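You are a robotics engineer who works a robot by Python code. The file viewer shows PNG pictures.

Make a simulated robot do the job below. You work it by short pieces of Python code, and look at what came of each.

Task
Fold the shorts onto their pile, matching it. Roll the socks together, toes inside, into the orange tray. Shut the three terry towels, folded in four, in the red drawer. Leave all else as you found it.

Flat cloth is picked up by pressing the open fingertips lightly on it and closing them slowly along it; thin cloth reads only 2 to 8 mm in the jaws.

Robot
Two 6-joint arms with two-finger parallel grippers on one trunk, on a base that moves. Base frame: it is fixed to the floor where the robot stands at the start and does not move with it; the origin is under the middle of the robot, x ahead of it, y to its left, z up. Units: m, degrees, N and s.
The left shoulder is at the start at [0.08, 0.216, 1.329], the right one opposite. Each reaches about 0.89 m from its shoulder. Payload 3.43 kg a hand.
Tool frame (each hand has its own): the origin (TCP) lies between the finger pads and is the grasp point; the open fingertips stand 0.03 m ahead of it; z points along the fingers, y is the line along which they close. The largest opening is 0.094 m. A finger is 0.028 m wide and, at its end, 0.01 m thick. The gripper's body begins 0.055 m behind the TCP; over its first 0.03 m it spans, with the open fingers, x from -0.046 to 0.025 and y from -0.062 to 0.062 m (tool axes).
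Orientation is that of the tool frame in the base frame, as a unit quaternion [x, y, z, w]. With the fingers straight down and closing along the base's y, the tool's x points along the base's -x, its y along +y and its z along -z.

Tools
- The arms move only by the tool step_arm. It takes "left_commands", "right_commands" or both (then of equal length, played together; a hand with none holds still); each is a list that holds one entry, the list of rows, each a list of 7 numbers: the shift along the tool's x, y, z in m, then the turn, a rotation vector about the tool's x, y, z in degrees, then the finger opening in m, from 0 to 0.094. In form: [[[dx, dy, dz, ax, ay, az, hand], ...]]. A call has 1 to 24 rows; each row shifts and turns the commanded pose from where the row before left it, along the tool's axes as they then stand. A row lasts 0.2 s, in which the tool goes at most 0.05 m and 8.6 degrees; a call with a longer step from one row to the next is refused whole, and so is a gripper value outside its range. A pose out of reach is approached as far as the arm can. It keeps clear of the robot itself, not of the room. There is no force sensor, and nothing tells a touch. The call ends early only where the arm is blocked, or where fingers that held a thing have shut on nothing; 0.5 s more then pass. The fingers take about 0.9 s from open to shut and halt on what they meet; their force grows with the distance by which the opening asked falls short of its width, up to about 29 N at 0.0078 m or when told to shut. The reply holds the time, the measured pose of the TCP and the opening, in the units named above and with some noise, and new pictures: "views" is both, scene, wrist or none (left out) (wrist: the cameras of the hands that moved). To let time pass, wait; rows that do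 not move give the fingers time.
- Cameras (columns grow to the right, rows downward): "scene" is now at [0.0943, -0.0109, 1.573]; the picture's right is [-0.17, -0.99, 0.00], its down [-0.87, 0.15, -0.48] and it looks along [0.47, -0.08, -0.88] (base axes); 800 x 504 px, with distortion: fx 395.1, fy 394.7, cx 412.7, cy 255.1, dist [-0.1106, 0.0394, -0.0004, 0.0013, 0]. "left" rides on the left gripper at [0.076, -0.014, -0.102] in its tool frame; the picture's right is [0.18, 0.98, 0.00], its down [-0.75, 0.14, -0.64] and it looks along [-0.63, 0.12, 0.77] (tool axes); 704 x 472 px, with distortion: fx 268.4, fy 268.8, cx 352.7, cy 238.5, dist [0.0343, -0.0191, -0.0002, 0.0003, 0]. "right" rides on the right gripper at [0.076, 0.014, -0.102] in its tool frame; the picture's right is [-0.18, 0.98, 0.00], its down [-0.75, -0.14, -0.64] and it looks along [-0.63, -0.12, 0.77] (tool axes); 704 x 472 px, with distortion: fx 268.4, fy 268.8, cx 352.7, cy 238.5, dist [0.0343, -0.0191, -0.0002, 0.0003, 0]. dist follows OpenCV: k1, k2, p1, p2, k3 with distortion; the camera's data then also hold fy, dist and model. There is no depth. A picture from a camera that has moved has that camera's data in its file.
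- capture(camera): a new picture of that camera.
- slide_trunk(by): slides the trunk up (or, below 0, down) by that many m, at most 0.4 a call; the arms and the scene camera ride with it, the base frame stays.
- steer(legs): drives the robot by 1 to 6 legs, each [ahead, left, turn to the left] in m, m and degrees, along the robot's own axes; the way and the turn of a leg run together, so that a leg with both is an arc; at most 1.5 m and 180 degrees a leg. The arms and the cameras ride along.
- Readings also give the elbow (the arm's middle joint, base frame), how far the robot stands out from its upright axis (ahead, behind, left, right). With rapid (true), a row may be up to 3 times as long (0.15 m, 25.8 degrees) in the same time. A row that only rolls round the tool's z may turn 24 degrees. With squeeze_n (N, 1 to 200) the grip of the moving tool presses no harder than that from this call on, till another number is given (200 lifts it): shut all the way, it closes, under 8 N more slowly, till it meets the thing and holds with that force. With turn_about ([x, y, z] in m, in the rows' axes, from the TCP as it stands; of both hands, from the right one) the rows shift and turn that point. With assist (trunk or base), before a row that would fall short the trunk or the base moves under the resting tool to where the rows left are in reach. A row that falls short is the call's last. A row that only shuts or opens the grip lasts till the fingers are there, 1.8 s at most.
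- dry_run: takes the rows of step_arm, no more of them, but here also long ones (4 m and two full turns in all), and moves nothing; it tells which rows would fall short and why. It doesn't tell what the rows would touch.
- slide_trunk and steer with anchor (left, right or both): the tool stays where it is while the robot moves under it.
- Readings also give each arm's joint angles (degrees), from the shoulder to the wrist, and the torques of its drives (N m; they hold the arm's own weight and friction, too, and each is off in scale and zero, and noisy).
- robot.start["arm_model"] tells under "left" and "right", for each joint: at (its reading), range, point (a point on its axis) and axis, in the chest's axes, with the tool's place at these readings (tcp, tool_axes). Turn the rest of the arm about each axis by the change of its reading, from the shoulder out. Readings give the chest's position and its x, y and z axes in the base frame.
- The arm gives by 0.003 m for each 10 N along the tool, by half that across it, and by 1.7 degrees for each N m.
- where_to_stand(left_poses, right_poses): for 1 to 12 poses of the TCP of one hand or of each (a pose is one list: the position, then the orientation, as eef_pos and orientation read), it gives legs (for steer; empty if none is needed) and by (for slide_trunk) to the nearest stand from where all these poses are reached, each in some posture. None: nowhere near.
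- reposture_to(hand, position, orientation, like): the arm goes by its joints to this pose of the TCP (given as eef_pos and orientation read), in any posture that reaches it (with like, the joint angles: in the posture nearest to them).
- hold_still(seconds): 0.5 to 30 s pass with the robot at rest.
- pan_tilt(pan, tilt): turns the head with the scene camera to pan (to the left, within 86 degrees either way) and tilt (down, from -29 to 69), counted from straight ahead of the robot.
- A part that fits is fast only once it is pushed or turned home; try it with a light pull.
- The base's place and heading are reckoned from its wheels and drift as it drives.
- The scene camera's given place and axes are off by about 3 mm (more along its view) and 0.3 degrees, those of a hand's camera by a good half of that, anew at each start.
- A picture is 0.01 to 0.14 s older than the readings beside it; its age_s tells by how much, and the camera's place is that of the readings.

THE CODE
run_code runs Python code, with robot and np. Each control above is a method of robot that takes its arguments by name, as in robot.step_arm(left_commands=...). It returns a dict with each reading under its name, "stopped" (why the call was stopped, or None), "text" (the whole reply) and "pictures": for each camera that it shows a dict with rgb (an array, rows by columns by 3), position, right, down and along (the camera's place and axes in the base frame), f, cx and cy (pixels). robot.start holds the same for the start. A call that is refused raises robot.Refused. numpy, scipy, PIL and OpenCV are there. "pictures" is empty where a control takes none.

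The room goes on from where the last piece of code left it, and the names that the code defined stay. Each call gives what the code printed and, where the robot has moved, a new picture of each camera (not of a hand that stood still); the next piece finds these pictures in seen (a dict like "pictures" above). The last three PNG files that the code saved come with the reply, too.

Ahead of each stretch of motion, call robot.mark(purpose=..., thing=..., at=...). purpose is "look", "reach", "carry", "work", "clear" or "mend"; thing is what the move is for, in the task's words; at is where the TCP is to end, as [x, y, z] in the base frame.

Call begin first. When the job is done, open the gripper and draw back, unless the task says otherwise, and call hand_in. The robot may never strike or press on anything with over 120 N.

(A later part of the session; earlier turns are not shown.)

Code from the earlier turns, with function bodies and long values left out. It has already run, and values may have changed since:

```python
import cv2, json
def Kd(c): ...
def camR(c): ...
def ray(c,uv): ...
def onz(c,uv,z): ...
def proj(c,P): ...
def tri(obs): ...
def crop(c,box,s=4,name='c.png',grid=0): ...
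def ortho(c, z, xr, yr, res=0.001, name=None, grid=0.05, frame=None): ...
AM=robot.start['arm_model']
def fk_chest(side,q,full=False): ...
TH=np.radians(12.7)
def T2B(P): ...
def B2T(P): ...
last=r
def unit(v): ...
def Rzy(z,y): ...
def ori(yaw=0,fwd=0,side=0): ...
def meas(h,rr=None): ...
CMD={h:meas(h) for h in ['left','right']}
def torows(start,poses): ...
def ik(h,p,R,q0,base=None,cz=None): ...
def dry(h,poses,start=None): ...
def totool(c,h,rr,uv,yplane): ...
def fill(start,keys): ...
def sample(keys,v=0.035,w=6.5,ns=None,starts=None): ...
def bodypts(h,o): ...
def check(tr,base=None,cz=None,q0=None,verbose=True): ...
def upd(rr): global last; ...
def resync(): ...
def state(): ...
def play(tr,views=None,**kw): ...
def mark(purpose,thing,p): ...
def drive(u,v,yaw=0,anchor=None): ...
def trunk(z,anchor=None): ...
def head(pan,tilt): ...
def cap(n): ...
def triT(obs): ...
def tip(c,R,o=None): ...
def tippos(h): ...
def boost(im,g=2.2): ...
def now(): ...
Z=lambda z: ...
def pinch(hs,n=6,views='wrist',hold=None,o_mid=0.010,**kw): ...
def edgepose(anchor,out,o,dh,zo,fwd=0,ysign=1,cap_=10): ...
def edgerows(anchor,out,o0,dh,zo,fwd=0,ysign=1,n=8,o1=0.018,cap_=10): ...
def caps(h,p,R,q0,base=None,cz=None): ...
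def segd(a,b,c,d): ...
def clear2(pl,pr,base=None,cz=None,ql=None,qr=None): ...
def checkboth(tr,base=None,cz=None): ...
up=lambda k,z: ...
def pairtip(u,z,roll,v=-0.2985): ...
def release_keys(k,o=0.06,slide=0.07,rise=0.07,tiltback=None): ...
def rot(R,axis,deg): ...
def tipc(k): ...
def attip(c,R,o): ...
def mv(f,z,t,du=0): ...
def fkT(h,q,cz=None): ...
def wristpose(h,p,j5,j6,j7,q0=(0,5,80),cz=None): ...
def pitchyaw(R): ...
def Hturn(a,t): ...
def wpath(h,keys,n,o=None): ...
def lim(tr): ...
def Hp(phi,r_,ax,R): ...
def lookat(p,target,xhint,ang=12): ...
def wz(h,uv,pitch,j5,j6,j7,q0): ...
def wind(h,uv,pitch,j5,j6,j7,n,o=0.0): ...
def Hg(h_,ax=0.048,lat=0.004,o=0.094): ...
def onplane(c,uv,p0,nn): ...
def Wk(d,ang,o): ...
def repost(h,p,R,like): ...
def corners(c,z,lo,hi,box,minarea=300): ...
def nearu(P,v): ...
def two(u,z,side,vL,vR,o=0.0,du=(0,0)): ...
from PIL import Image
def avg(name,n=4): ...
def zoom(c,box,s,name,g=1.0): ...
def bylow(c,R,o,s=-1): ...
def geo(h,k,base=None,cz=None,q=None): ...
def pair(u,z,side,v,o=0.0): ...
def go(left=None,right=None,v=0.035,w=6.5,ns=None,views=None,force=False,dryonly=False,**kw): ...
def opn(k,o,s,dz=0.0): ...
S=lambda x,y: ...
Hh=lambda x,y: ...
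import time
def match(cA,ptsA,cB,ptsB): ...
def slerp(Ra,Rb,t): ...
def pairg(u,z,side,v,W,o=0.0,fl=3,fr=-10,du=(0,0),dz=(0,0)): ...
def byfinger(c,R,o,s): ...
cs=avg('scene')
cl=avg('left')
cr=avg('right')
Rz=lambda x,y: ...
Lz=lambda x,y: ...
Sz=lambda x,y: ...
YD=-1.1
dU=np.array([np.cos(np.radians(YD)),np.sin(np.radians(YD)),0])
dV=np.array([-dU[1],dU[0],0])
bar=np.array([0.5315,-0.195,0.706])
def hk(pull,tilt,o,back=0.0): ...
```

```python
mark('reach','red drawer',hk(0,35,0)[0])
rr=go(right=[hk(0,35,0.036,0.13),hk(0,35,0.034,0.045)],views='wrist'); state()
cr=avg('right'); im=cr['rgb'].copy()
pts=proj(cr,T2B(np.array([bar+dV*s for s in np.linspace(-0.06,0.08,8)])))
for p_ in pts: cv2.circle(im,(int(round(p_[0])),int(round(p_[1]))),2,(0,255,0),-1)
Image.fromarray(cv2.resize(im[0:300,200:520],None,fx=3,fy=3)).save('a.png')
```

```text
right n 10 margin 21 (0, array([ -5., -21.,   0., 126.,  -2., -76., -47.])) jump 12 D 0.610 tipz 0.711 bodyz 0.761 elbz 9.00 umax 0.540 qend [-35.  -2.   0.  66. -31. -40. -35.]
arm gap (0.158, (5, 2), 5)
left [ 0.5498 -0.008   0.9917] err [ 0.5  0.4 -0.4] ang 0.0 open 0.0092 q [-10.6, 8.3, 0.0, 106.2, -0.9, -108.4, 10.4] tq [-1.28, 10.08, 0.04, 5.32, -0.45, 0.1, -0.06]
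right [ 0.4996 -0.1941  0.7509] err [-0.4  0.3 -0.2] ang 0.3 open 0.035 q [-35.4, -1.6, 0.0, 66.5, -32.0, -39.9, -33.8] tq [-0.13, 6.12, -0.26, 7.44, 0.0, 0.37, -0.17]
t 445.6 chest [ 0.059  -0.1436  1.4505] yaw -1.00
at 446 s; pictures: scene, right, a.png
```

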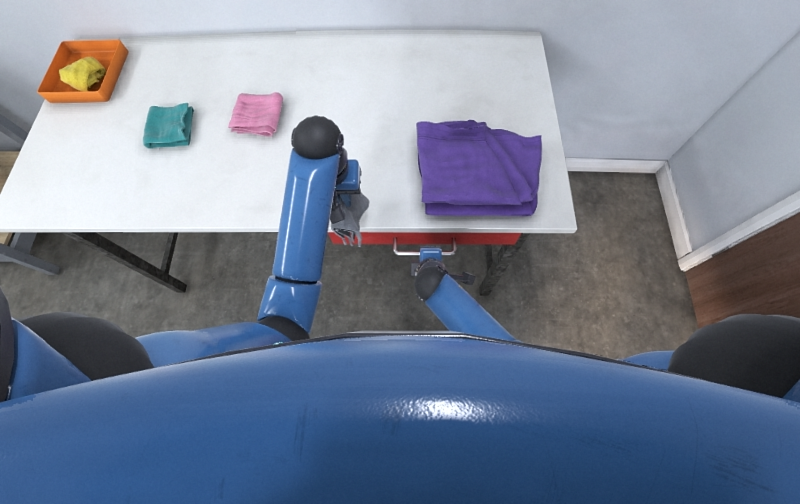

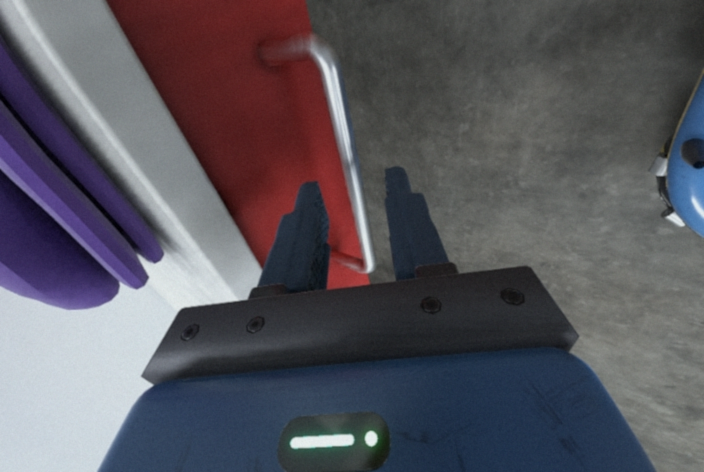

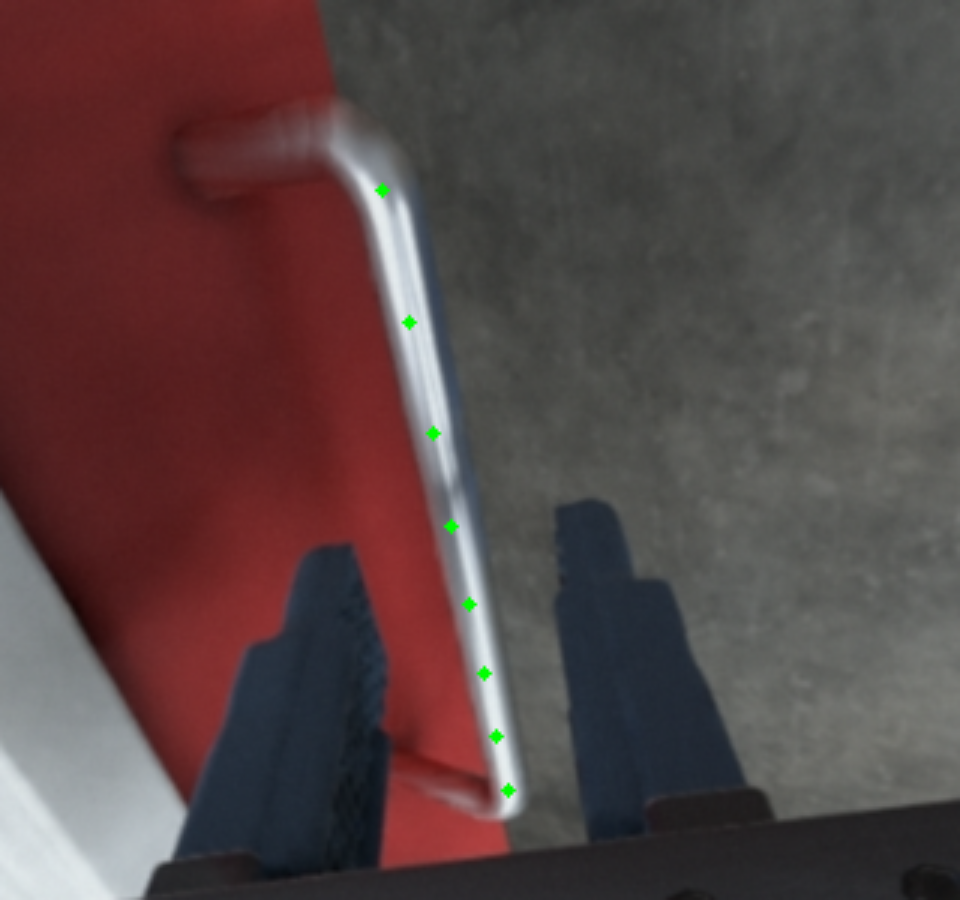

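```python
rr=go(right=[hk(0,35,0.034)],v=0.018)
rr=pinch(['right'],n=2,views=None,o_mid=0.016); state()
assert 0.005<meas('right')[2]<0.016
mark('work','red drawer',hk(0.22,16,0)[0])
rr=go(right=[hk(0.02,35,0),hk(0.08,32,0),hk(0.16,23,0)],v=[0.007,0.018,0.02],views='both'); state()
```

```text
right n 3 margin 46 (2, array([-32.,   7.,   0.,  48., -38., -30., -28.])) jump 7 D 0.652 tipz 0.674 bodyz 0.724 elbz 9.00 umax 0.565 qend [-32.   7.   0.  48. -38. -30. -28.]
arm gap (0.187, (6, 2), 0)
left [ 0.5505 -0.0079  0.9913] err [ 1.2  0.4 -0.8] ang 0.1 open 0.0092 q [-10.6, 8.3, 0.0, 106.2, -0.9, -108.4, 10.4] tq [-1.09, 10.25, -0.62, 5.19, -0.37, 0.0, -0.12]
right [ 0.528  -0.1942  0.7145] err [2.3 0.7 0.5] ang 0.5 open 0.0118 q [-32.4, 7.3, 0.0, 47.4, -39.0, -29.8, -27.6] tq [-1.35, 5.4, 0.06, 4.21, 0.57, 0.24, -0.08]
t 448.4 chest [ 0.0601 -0.1436  1.4505] yaw -1.00
right n 11 margin 47 (0, array([-33.,   6.,   0.,  49., -38., -30., -27.])) jump 3 D 0.651 tipz 0.684 bodyz 0.724 elbz 9.00 umax 0.548 qend [-49. -11.   0.  73. -23. -49. -27.]
arm gap (0.189, (6, 2), 0)
left [ 0.551  -0.0083  0.991 ] err [ 1.7  0.  -1.1] ang 0.1 open 0.0092 q [-10.6, 8.3, 0.0, 106.2, -0.9, -108.4, 10.4] tq [-1.32, 9.6, 0.08, 5.52, -0.42, 0.15, -0.06]
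right [ 0.3743 -0.1916  0.7168] err [6.7 0.3 1.6] ang 0.8 open 0.0118 q [-48.6, -10.8, 0.0, 72.6, -24.0, -48.5, -27.6] tq [-3.55, -3.57, 0.1, 3.13, 2.93, -0.22, -0.05]
t 451.1 chest [ 0.061  -0.1443  1.4506] yaw -1.00
at 451 s; pictures: scene, right
```

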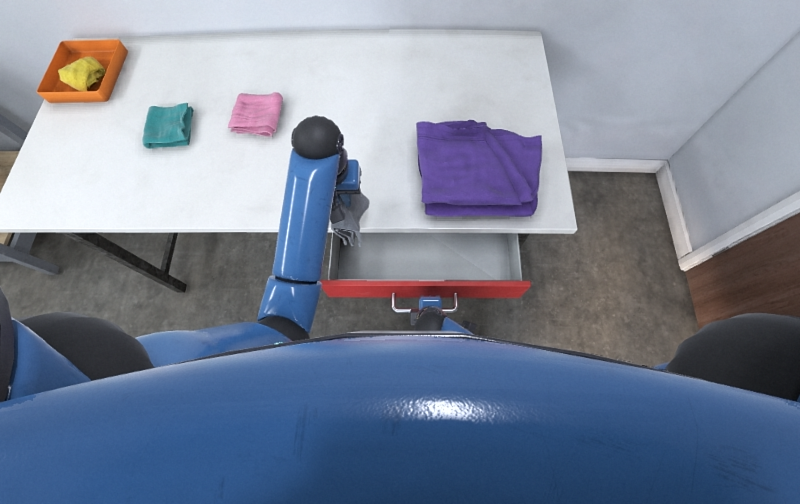

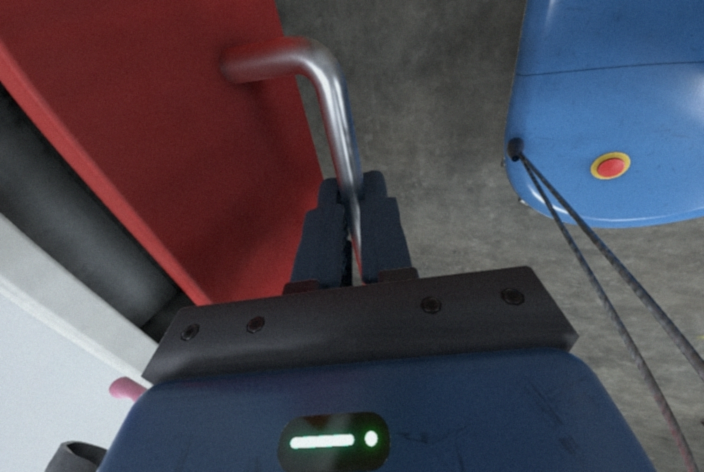

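```python
mark('work','red drawer',hk(0.235,15,0)[0])
rr=go(right=[hk(0.235,15,0)],v=0.016,views='both'); state()
```

```text
right n 5 margin 47 (4, array([-60., -16.,   0.,  79., -16., -56., -22.])) jump 3 D 0.588 tipz 0.684 bodyz 0.744 elbz 9.00 umax 0.391 qend [-60. -16.   0.  79. -16. -56. -22.]
arm gap (0.199, (0, 2), 4)
left [ 0.5513 -0.0081  0.991 ] err [ 2.   0.3 -1.1] ang 0.1 open 0.0092 q [-10.6, 8.3, 0.0, 106.2, -0.9, -108.4, 10.4] tq [-1.16, 9.84, -0.42, 5.67, -0.39, 0.18, -0.03]
right [ 0.2993 -0.1903  0.7181] err [5.3 0.2 2.4] ang 1.1 open 0.0118 q [-59.3, -16.0, 0.0, 79.1, -16.8, -56.4, -22.3] tq [-2.51, -3.36, -0.37, 3.43, 3.54, -0.35, 0.15]
t 452.6 chest [ 0.0612 -0.1441  1.4505] yaw -1.00
at 453 s; pictures: scene, right
```

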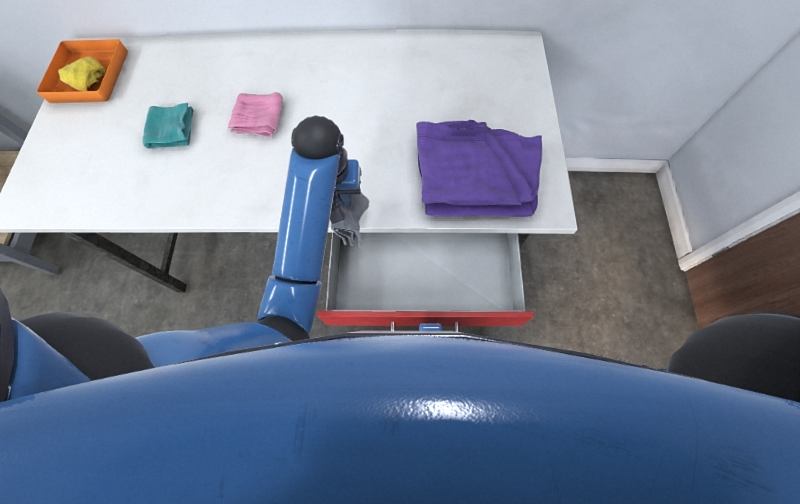

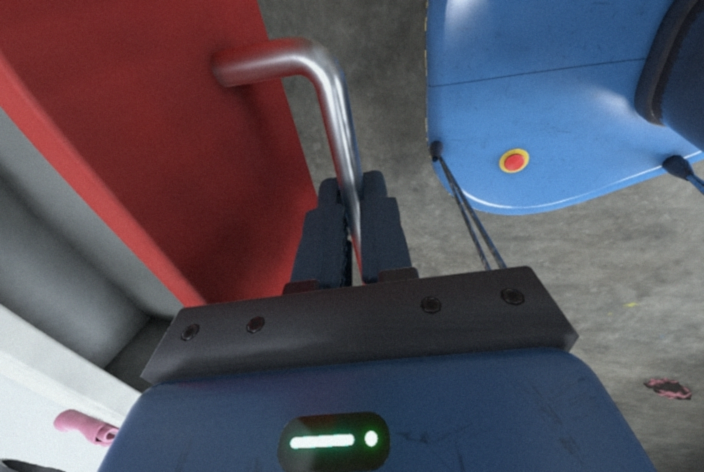

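```python
cs=avg('scene'); cl=avg('left'); cr=avg('right')
print('floor things',B2T(onz(cr,(668,388),0.01)),B2T(onz(cr,(631,305),0.0)))
zoom(cs,(305,220,545,335),5,'a.png',1.2); zoom(cl,(0,0,480,160),2.5,'b.png',1.4)
```

```text
floor things [-0.6921  1.263   0.01  ] [-0.3703  0.7203  0.    ]
at 453 s; pictures: a.png, b.png
```

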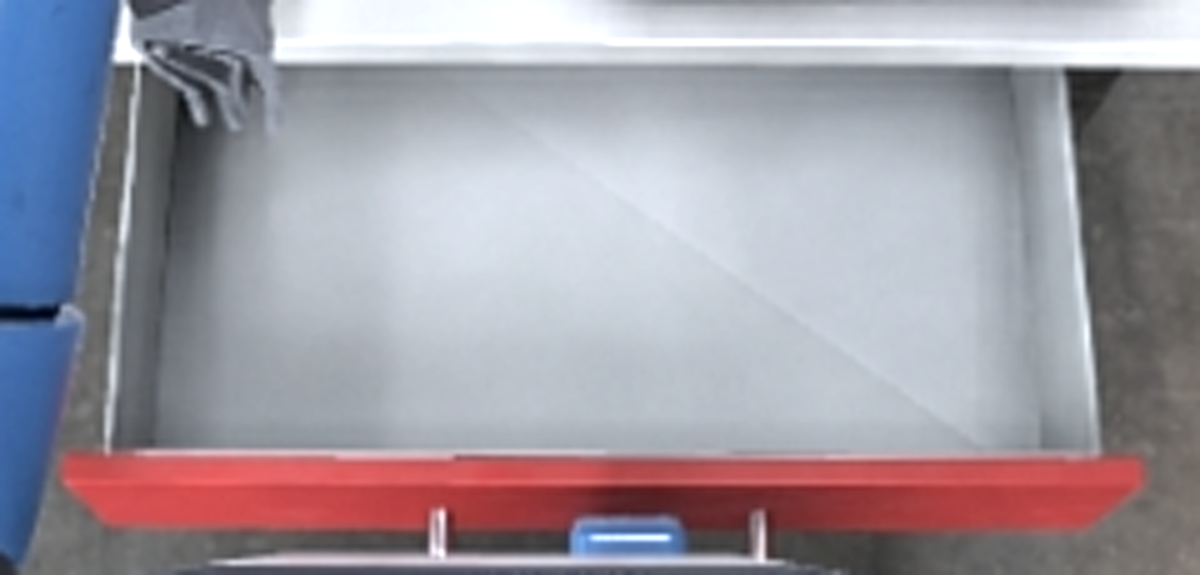

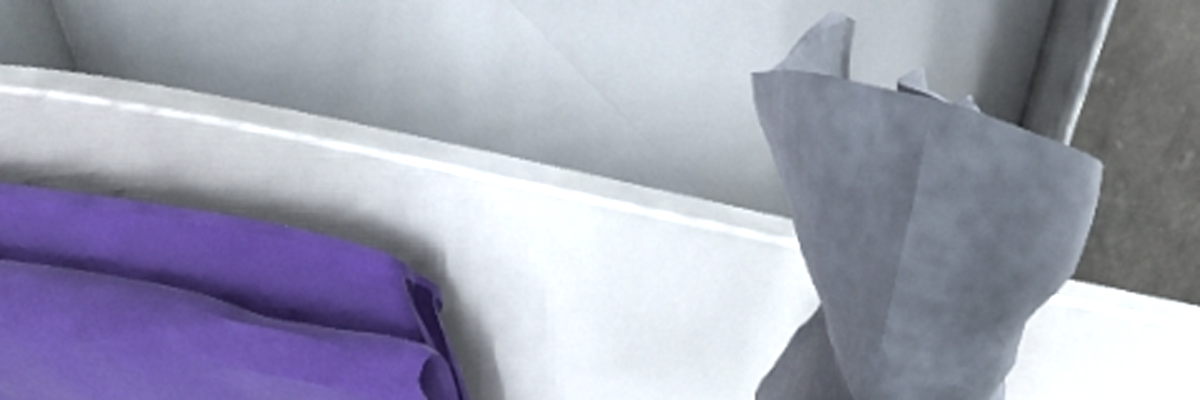

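```python
Sz=lambda x,y:(305+x/5,220+y/5); Lz=lambda x,y:(x/2.5,y/2.5)
print('right floor edge'); match(cl,[Lz(52,5),Lz(62,35),Lz(74,62)],cs,[Sz(1043,450),Sz(1012,70),Sz(1005,-20)])
print('left floor edge'); match(cl,[Lz(1053,5),Lz(1024,115)],cs,[Sz(155,450),Sz(181,70),Sz(187,-20)])
print('left rim'); match(cl,[Lz(1113,5),Lz(1072,138)],cs,[Sz(107,450),Sz(137,70),Sz(144,-20)])
for px in [Sz(1043,450),Sz(1012,70),Sz(155,450),Sz(178,110)]: print(B2T(onz(cs,px,0.665)))
for px in [Sz(1098,450),Sz(1060,70),Sz(107,450),Sz(137,70)]: print(B2T(onz(cs,px,0.755)))
for px in [Sz(65,455),Sz(1142,460),Sz(62,478),Sz(1145,484)]: print('panel',B2T(onz(cs,px,0.768)))
```

```text
right floor edge
63 (array([ 0.5608, -0.4166,  0.6758]), [0.0005, 0.0005])
67 (array([ 0.5735, -0.4171,  0.6759]), [0.0001, 0.0001])
71 (array([ 0.586 , -0.4175,  0.6752]), [0.0004, 0.0004])
left floor edge
33 (array([0.4892, 0.0579, 0.6426]), [0.0, 0.0])
44 (array([0.5432, 0.0686, 0.5848]), [0.0001, 0.0001])
left rim
45 (array([0.4781, 0.0546, 0.7742]), [0.0, 0.0])
64 (array([0.5079, 0.0424, 0.8267]), [0.0, 0.0])
[ 0.3813 -0.4156  0.665 ]
[ 0.6019 -0.4207  0.665 ]
[0.3881 0.055  0.665 ]
[0.5837 0.0525 0.665 ]
[ 0.3601 -0.4188  0.755 ]
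[ 0.5616 -0.4217  0.755 ]
[0.367  0.0608 0.755 ]
[0.5681 0.0577 0.755 ]
panel [0.3616 0.078  0.768 ]
panel [ 0.3518 -0.4357  0.768 ]
panel [0.3505 0.0787 0.768 ]
panel [ 0.3401 -0.4358  0.768 ]
at 453 s; pictures: none, as the robot has not moved
```

```python
mark('work','red drawer',hk(0.272,11,0)[0])
rr=go(right=[hk(0.254,13,0)],v=0.01); state()
e=(meas('right')[0]-CMD['right'][0])[0]
if e<0.009:
    rr=go(right=[hk(0.272,11,0)],v=0.01,views='both'); state()
```

```text
right n 2 margin 44 (1, array([-63., -17.,   0.,  80., -14., -58., -20.])) jump 2 D 0.571 tipz 0.684 bodyz 0.754 elbz 9.00 umax 0.332 qend [-63. -17.   0.  80. -14. -58. -20.]
arm gap (0.198, (0, 2), 1)
left [ 0.5513 -0.0081  0.9909] err [ 2.   0.3 -1.2] ang 0.1 open 0.0092 q [-10.6, 8.3, 0.0, 106.2, -0.9, -108.4, 10.4] tq [-1.1, 9.85, -0.14, 5.43, -0.44, 0.08, -0.1]
right [ 0.281  -0.19    0.7183] err [5.7 0.1 2.6] ang 1.0 open 0.0118 q [-62.1, -17.0, 0.0, 80.4, -14.8, -57.9, -20.7] tq [-3.15, -3.43, -0.32, 4.04, 3.58, -0.17, 0.13]
t 453.4 chest [ 0.0612 -0.144   1.4505] yaw -1.00
right n 2 margin 42 (1, array([-65., -18.,   0.,  81., -12., -59., -19.])) jump 2 D 0.568 tipz 0.684 bodyz 0.757 elbz 9.00 umax 0.317 qend [-65. -18.   0.  81. -12. -59. -19.]
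arm gap (0.197, (0, 2), 0)
DRY: right hand would fall short: row 1, 2 (row 1: the arm would meet the robot's body; short by 0.008 m and 1.0 degrees; no clear posture reaches the last pose from here; it does with the base 0.0 m ahead and 0.1 to the left; it does with the tool turned by [-12.0, 8.0, -2.0] degrees about the base axes; with assist the robot looks for a place from which the rows are in reach)
Traceback (most recent call last):
  File "code149", line 5, in <module>
    rr=go(right=[hk(0.272,11,0)],v=0.01,views='both'); state()
  File "code108", line 9, in go
    if (not ok or c[0]=='unreach' or c[0]<0.008) and not force: raise RuntimeError('plan not ok')
                                                                ^^^^^^^^^^^^^^^^^^^^^^^^^^^^^^^^^
RuntimeError: plan not ok
at 453 s; pictures: scene, right
```

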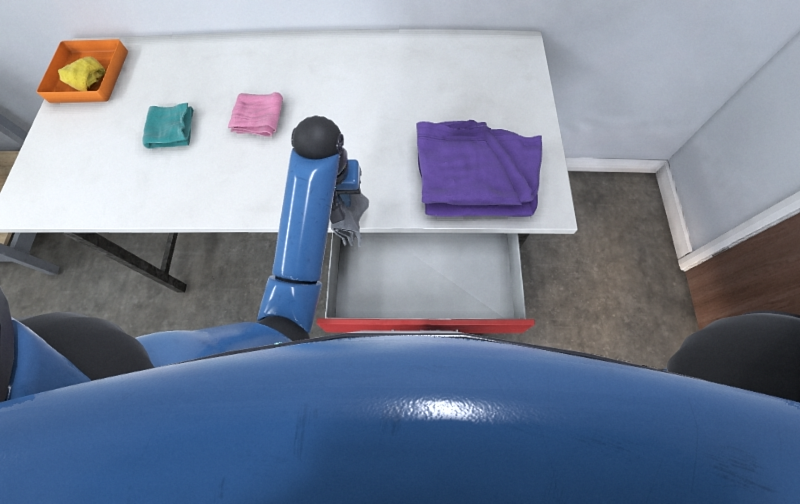

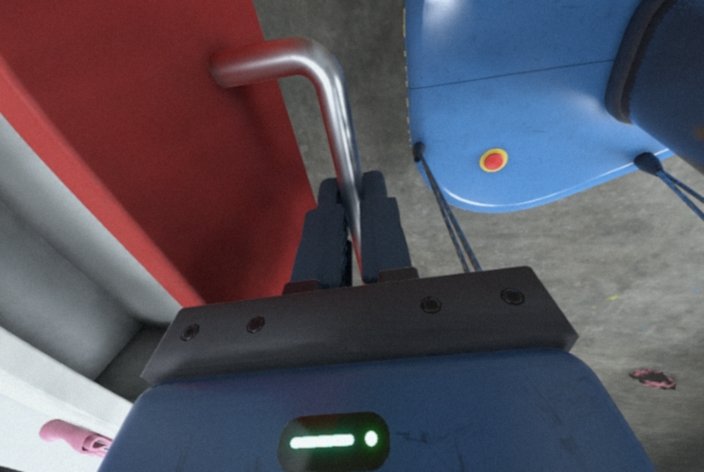

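```python
mark('carry','grey towel',(0.515,-0.181,0.845))
kl0=CMD['left']
r1=hk(0.249,13,0.0); r2=hk(0.249,12,0.034); r3=up(hk(0.247,7,0.036),0.06)
kr=[r1,r2,r3,attip((0.34,-0.36,0.86),ori(60,0,-5),0.05),attip((0.42,-0.47,0.92),ori(30,5,0),0.06),attip((0.46,-0.50,0.94),ori(15,8,0),0.068)]
kl=[kl0,kl0,attip((0.53,-0.02,0.96),ori(10,5,0),0),attip((0.50,-0.09,0.95),ori(48,2,-5),0),attip((0.505,-0.175,0.90),ori(82,0,-5),0),attip((0.515,-0.181,0.815),ori(90+YD,0,-3),0)]
rr=go(left=kl,right=kr,ns=[1,2,2,None,None,None],views='both'); state()
time.sleep(1.0); cs=cap('scene'); cl=cap('left'); cr=cap('right'); Image.fromarray(cr['rgb']).save('r.png')
```

```text
left n 19 margin 5 (5, array([ -15.,    5.,    0.,  110.,   -2., -110.,   31.])) jump 10 D 0.594 tipz 0.814 bodyz 0.897 elbz 9.00 umax 0.590 qend [-34.  14.   0.  72.  -2. -84. 124.]
right n 19 margin 9 (17, array([  26.,   -5.,    0.,  117.,    5., -106.,  -46.])) jump 12 D 0.570 tipz 0.681 bodyz 0.755 elbz 9.00 umax 0.509 qend [  26.   -3.    0.  115.    6. -106.  -40.]
arm gap (0.152, (5, 2), 7)
left [ 0.5142 -0.1801  0.8448] err [ 0.7  0.8 -0.2] ang 0.3 open 0.009 q [-34.0, 14.4, 0.0, 71.6, -1.7, -83.5, 123.6] tq [-1.14, 11.56, -0.09, 5.77, -0.31, -0.02, 0.1]
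right [ 0.4564 -0.5008  0.9705] err [0.4 0.3 0.8] ang 0.2 open 0.0678 q [26.0, -2.6, 0.0, 115.0, 5.4, -106.5, -40.0] tq [-0.4, 6.37, 0.29, 7.95, 0.47, 0.09, -0.12]
t 457.8 chest [ 0.0591 -0.1433  1.4505] yaw -1.00
at 460 s; pictures: scene, right, left, r.png
```

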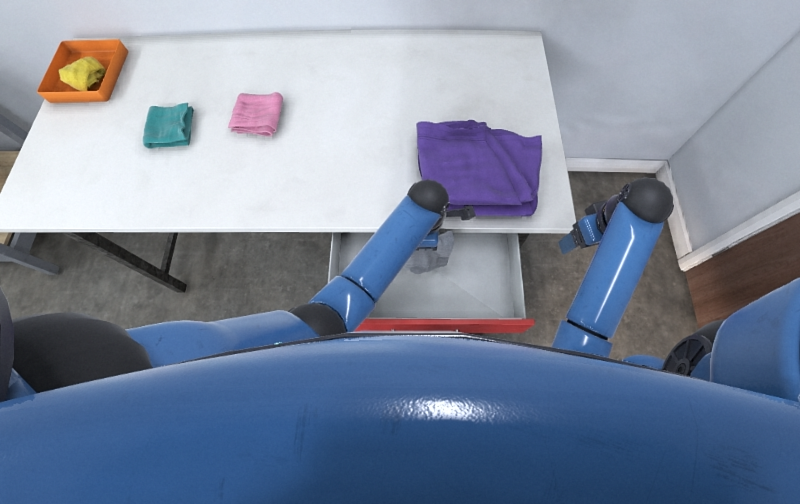

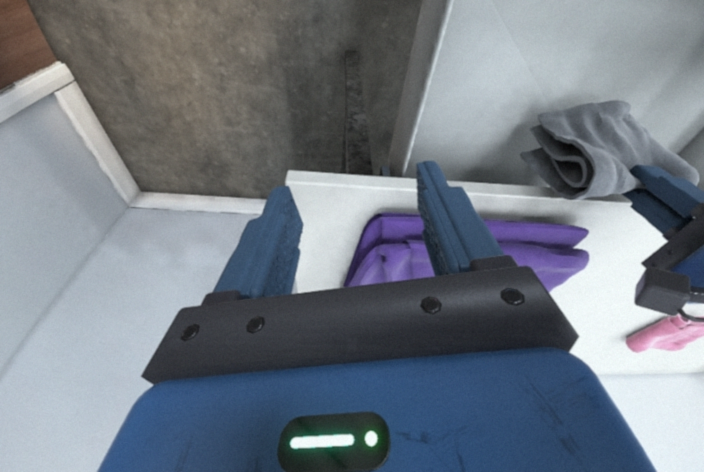

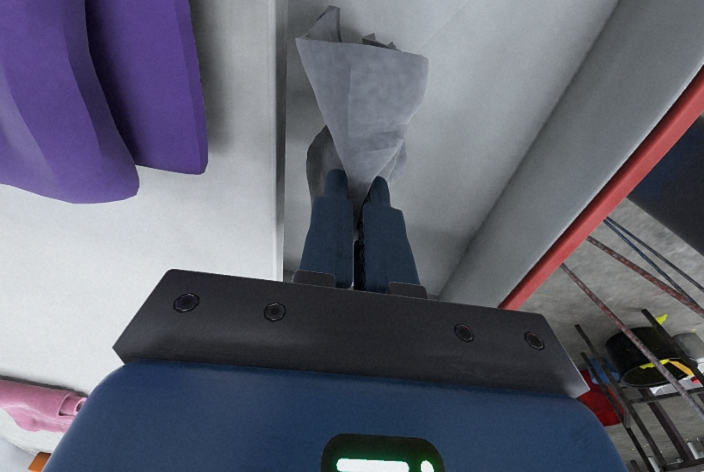

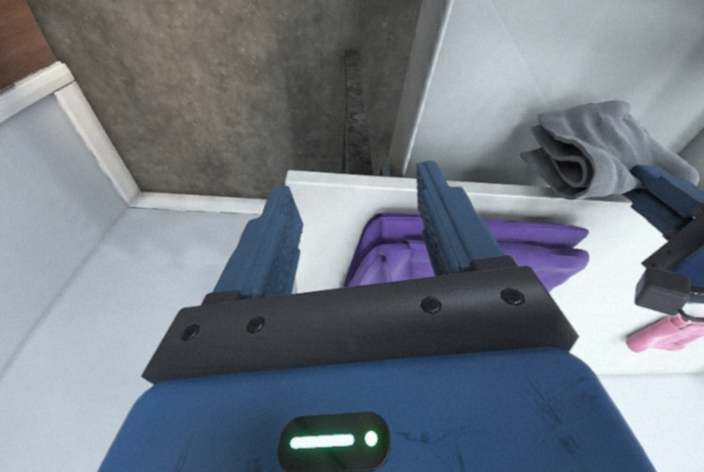

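```python
zoom(cr,(500,85,704,215),5,'b.png',1.4); zoom(cl,(270,0,450,200),4,'c.png',1.2); zoom(cs,(395,215,475,285),10,'a.png',1.3)
```

```text
at 460 s; pictures: b.png, c.png, a.png
```

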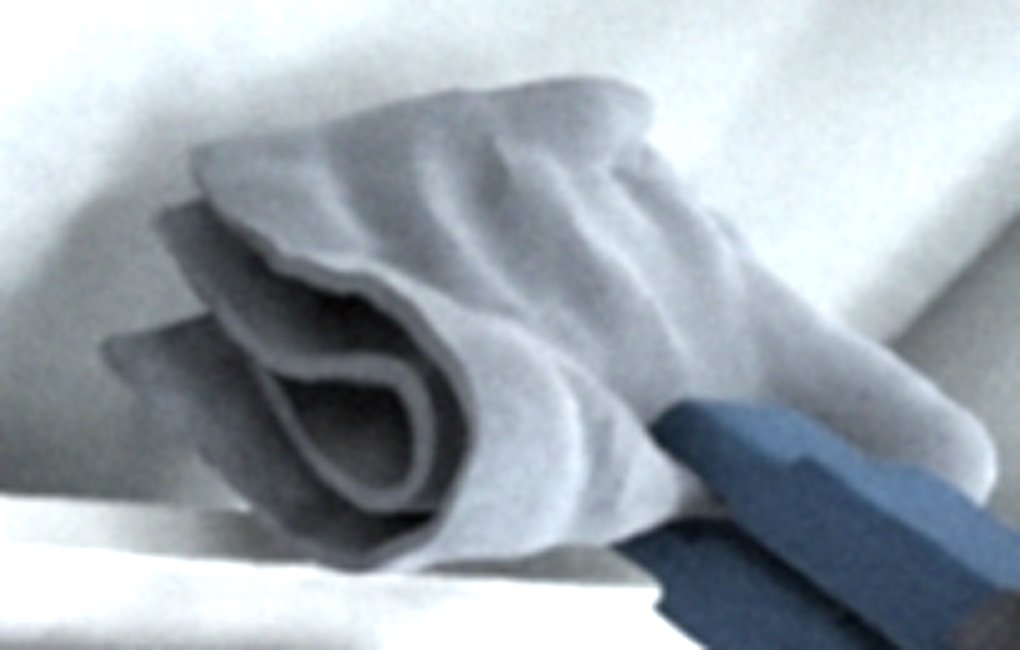

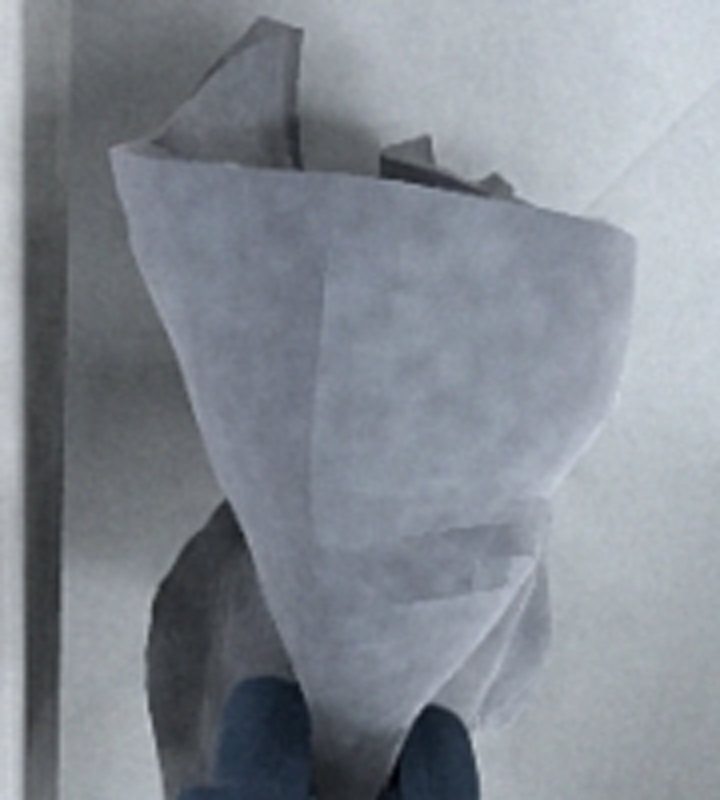

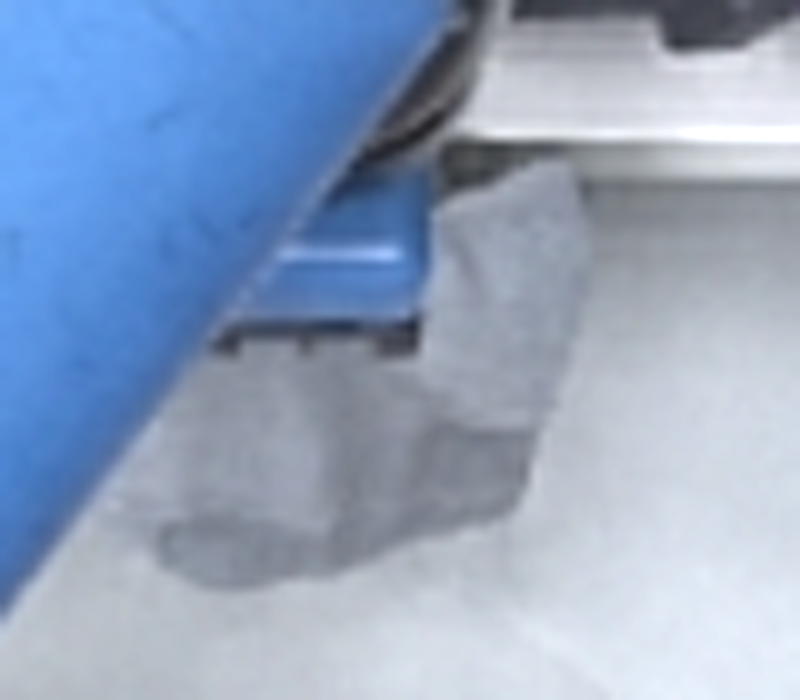

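```python
Rz=lambda x,y:(500+x/5,85+y/5); Lz=lambda x,y:(270+x/4,y/4); Sz=lambda x,y:(395+x/10,215+y/10)
print(triT([(cr,Rz(105,350)),(cl,Lz(290,25))])); print(triT([(cr,Rz(158,218)),(cl,Lz(425,138))])); print(triT([(cr,Rz(195,155)),(cl,Lz(497,178)),(cs,Sz(520,515))]))
print(triT([(cr,Rz(640,90)),(cs,Sz(175,565))])); print(triT([(cr,Rz(375,572)),(cl,Lz(112,150)),(cs,Sz(565,162))]))
```

```text
(array([ 0.5406, -0.2586,  0.7337]), [0.0026, 0.0026])
(array([ 0.5162, -0.2473,  0.7091]), [0.0015, 0.0015])
(array([ 0.4998, -0.2415,  0.698 ]), [0.0048, 0.0011, 0.0053])
(array([ 0.4754, -0.1488,  0.7147]), [0.0004, 0.0004])
(array([ 0.5412, -0.244 ,  0.8283]), [0.0017, 0.0043, 0.0035])
at 460 s; pictures: none, as the robot has not moved
```

```python
def dk(u,v,z,side=0,o=0.0,yaw=90):
    return attip((u,v+(u-0.5)*np.tan(np.radians(YD)),z),ori(yaw+YD,0,side),o)
vM=-0.180
ks=[dk(0.527,vM,0.80,-3),dk(0.524,vM,0.782,-4),dk(0.505,vM,0.768,-5),dk(0.465,vM,0.746,-5),dk(0.427,vM,0.722,-2),dk(0.402,vM,0.706,0)]
mark('carry','grey towel',ks[-1][0])
rr=go(left=ks,v=0.02,views='both'); state()
cs=avg('scene'); cl=avg('left'); cr=avg('right')
zoom(cr,(450,0,704,215),4,'b.png',1.3); ortho(cs,0.68,(0.3,0.65),(-0.45,0.1),0.0006,'o.png',0.05,frame=T2B)
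```

```text
left n 9 margin 35 (0, array([-33.,  17.,   0.,  65.,  -2., -80., 123.])) jump 6 D 0.624 tipz 0.706 bodyz 0.791 elbz 9.00 umax 0.585 qend [-43.   7.   0.  61.   0. -68. 133.]
arm gap (0.202, (5, 3), 0)
left [ 0.4021 -0.1773  0.7353] err [ 0.1  0.8 -0.7] ang 0.3 open 0.009 q [-43.0, 6.7, 0.0, 61.1, 0.0, -67.5, 132.5] tq [-0.72, 9.23, -0.3, 4.39, -0.07, -0.22, 0.0]
right [ 0.4566 -0.501   0.9701] err [0.7 0.  0.4] ang 0.3 open 0.0678 q [26.0, -2.6, 0.0, 114.9, 5.4, -106.4, -40.1] tq [-0.51, 6.71, -0.01, 8.03, 0.44, 0.1, -0.12]
t 462.5 chest [ 0.0591 -0.1434  1.4505] yaw -1.00
at 463 s; pictures: scene, left, b.png, o.png
```

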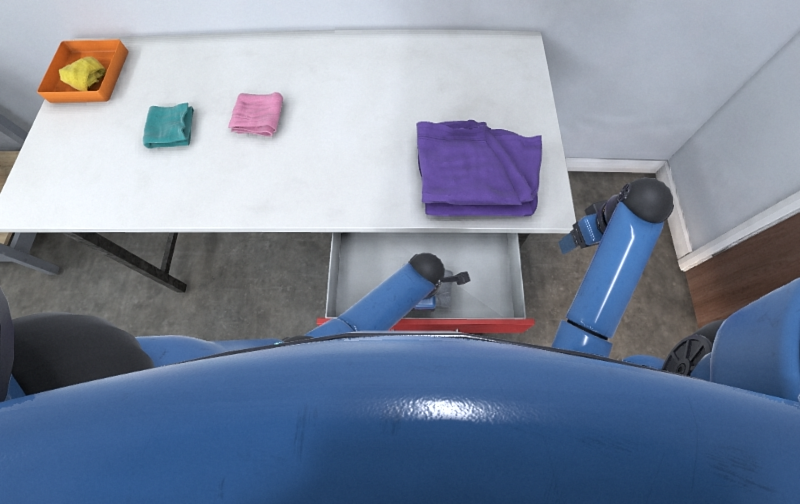

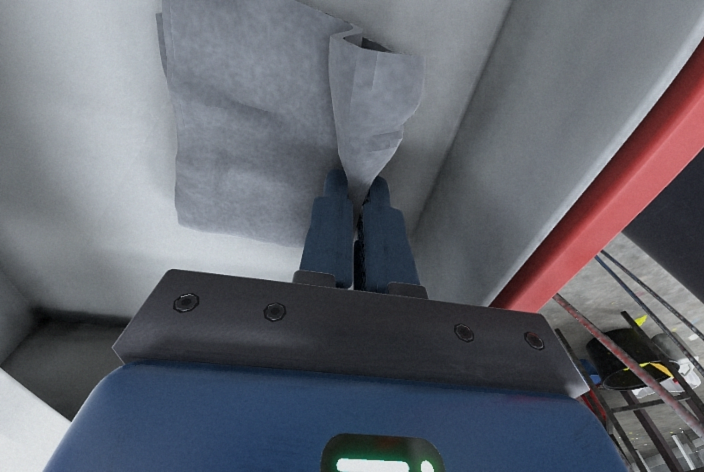

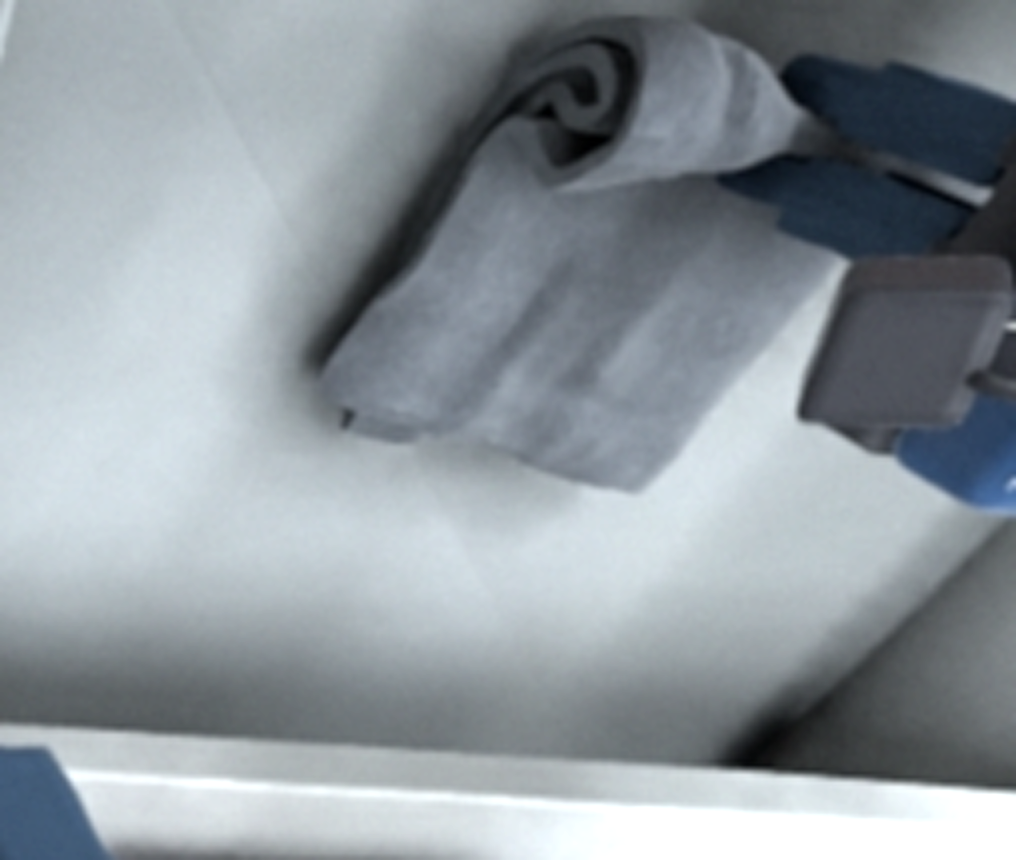

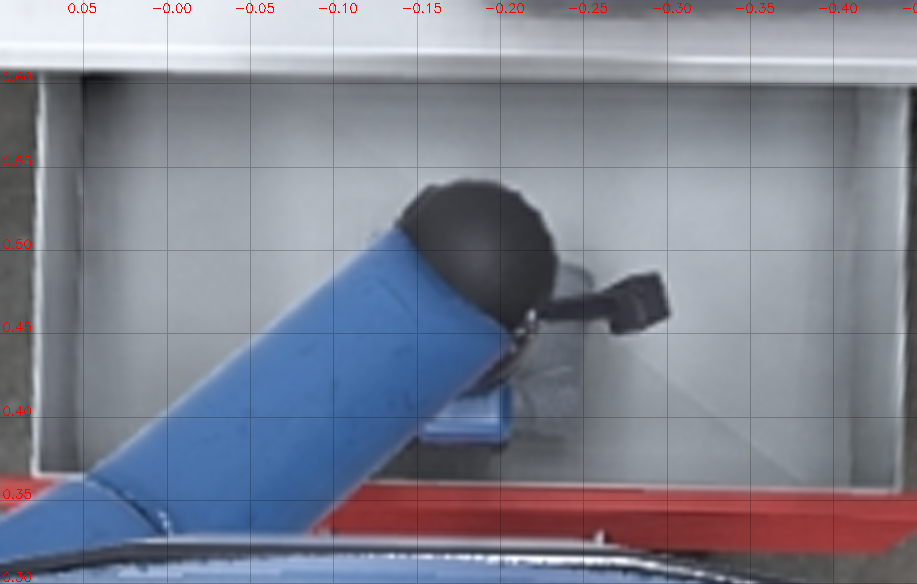

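```python
mark('clear','grey towel',(0.40,-0.178,0.83))
ks=[dk(0.398,vM,0.701,0,0.018),dk(0.385,vM,0.702,0,0.042),dk(0.383,vM,0.722,0,0.044),dk(0.39,vM,0.79,0,0.05)]
rr=go(left=ks,ns=[2,3,2,2],views='both'); state()
cs=avg('scene'); cl=avg('left'); cr=avg('right')
zoom(cr,(450,0,704,215),4,'b.png',1.3)
```

```text
left n 9 margin 30 (8, array([-44.,   0.,   0.,  85.,   0., -85., 134.])) jump 9 D 0.627 tipz 0.701 bodyz 0.786 elbz 9.00 umax 0.463 qend [-44.   0.   0.  85.   0. -85. 134.]
arm gap (0.192, (5, 3), 8)
left [ 0.3904 -0.1775  0.8196] err [ 0.4  0.4 -0.4] ang 0.2 open 0.0505 q [-44.2, 0.1, 0.0, 85.1, 0.0, -85.1, 133.8] tq [-1.6, 7.37, -0.12, 5.91, -0.33, -0.07, -0.01]
right [ 0.4567 -0.5011  0.97  ] err [0.7 0.  0.3] ang 0.3 open 0.0678 q [26.0, -2.6, 0.0, 114.9, 5.4, -106.4, -40.1] tq [-0.09, 6.43, -0.02, 7.78, 0.33, 0.1, -0.14]
t 464.8 chest [ 0.0592 -0.1434  1.4504] yaw -1.00
at 465 s; pictures: scene, left, b.png
```

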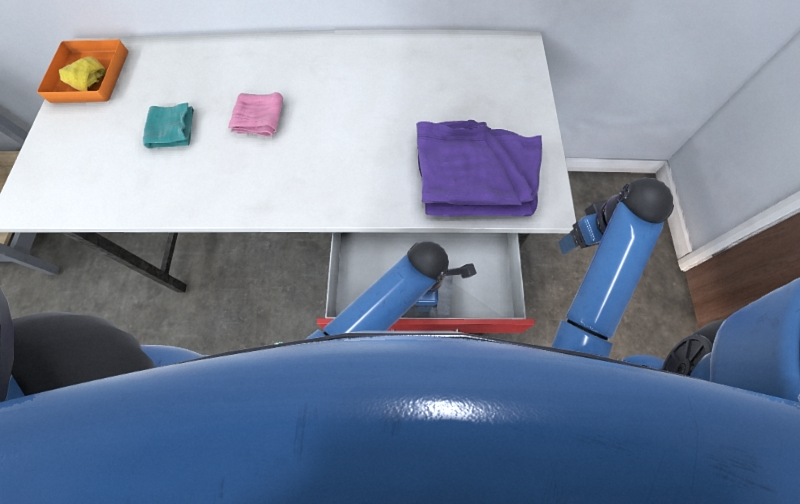

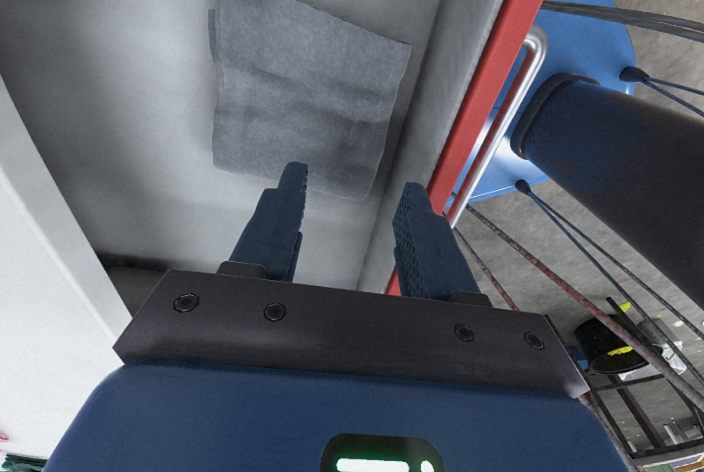

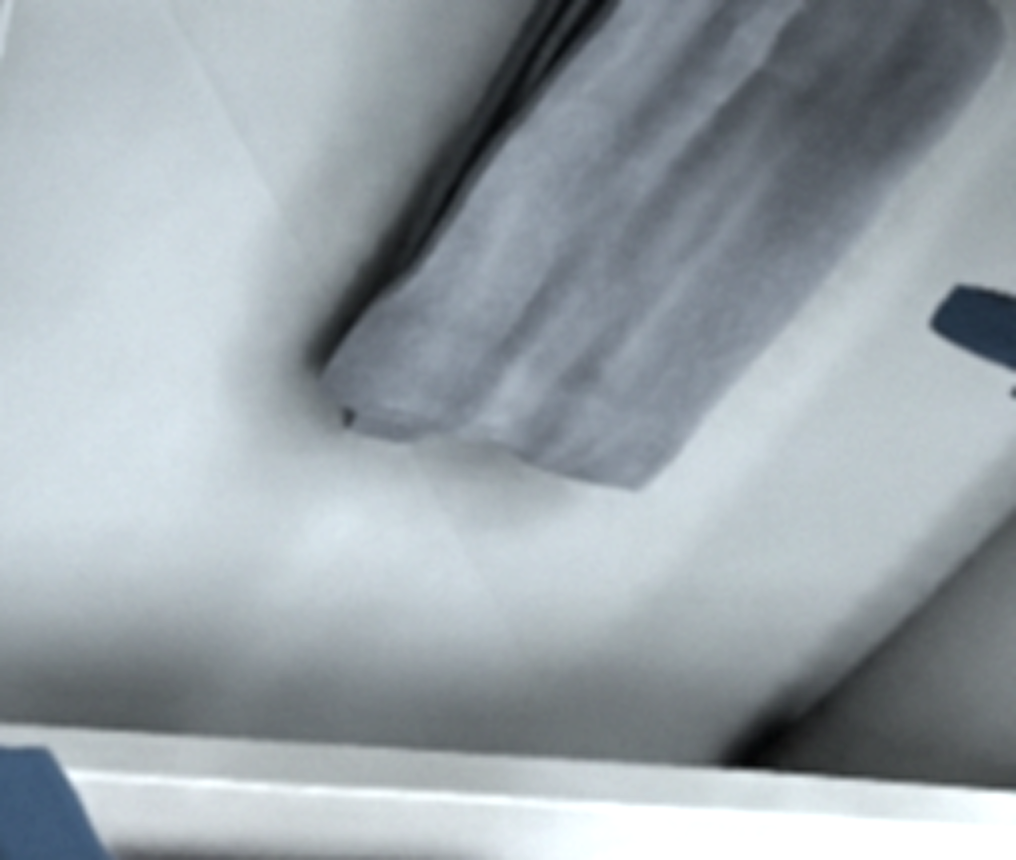

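```python
def drives(pts,yaw=0):
    c=B2T(last['chest position'])[:2]; hd=np.radians(last['robot x, y, heading'][2])-TH; legs=[]
    for i,p in enumerate(pts):
        th=(np.radians(yaw)-hd) if i==0 else 0.0
        d=np.array(p)-c; d=np.array([[np.cos(hd),np.sin(hd)],[-np.sin(hd),np.cos(hd)]])@d
        A=np.eye(2) if abs(th)<1e-4 else np.array([[np.sin(th),np.cos(th)-1],[1-np.cos(th),np.sin(th)]])/th
        a=np.linalg.solve(A,d); legs.append([float(a[0]),float(a[1]),float(np.degrees(th))]); c=np.array(p); hd+=th
    rr=upd(robot.steer(legs=legs)); resync(); print(rr['stopped']); return rr
mark('reach','teal towel and pink towel',(0.88,0.68,0.96))
rr=go(left=[attip((0.43,-0.11,0.87),ori(65,2,0),0.06),attip((0.55,0.115,0.93),ori(5,5,0),0.068)],right=[attip((0.49,-0.47,0.94),ori(10,7,0),0.068),attip((0.58,-0.39,0.93),ori(0,5,0),0.068)],v=0.04,w=8)
cs=avg('scene'); ortho(cs,0.685,(0.3,0.65),(-0.45,0.1),0.0006,'a.png',0.05,frame=T2B)
rr=drives([(0.10,0.37),(0.385,0.43)],YD); state()
cs=avg('scene'); ortho(cs,0.81,(0.76,1.08),(0.12,0.75),0.0006,'o.png',0.05,frame=T2B)
```

```text
left n 11 margin 10 (8, array([  -3.,    2.,    0.,  108.,   -2., -105.,   24.])) jump 13 D 0.526 tipz 0.820 bodyz 0.905 elbz 9.00 umax 0.594 qend [   7.    6.    0.  103.    0. -104.   -1.]
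right n 11 margin 9 (0, array([  24.,   -2.,    0.,  114.,    5., -106.,  -36.])) jump 4 D 0.512 tipz 0.929 bodyz 1.012 elbz 9.00 umax 0.618 qend [   3.   12.    0.   96.    0. -103.   -4.]
arm gap (0.186, (5, 3), 0)
None
left [0.888  0.6839 0.9593] err [0. 0. 0.] ang 0.0 open 0.0675 q [7.1, 6.4, 0.0, 102.6, 0.2, -104.0, -1.4] tq [-1.17, 9.32, -0.1, 5.61, -0.3, 0.08, -0.07]
right [0.9073 0.1781 0.96  ] err [0. 0. 0.] ang 0.0 open 0.0678 q [3.1, 11.8, 0.0, 95.8, 0.2, -102.5, -3.8] tq [-0.53, 11.34, 0.47, 7.88, 0.32, 0.17, -0.14]
t 474.2 chest [0.3938 0.4353 1.4505] yaw -1.80
at 474 s; pictures: scene, right, left, a.png, o.png
```

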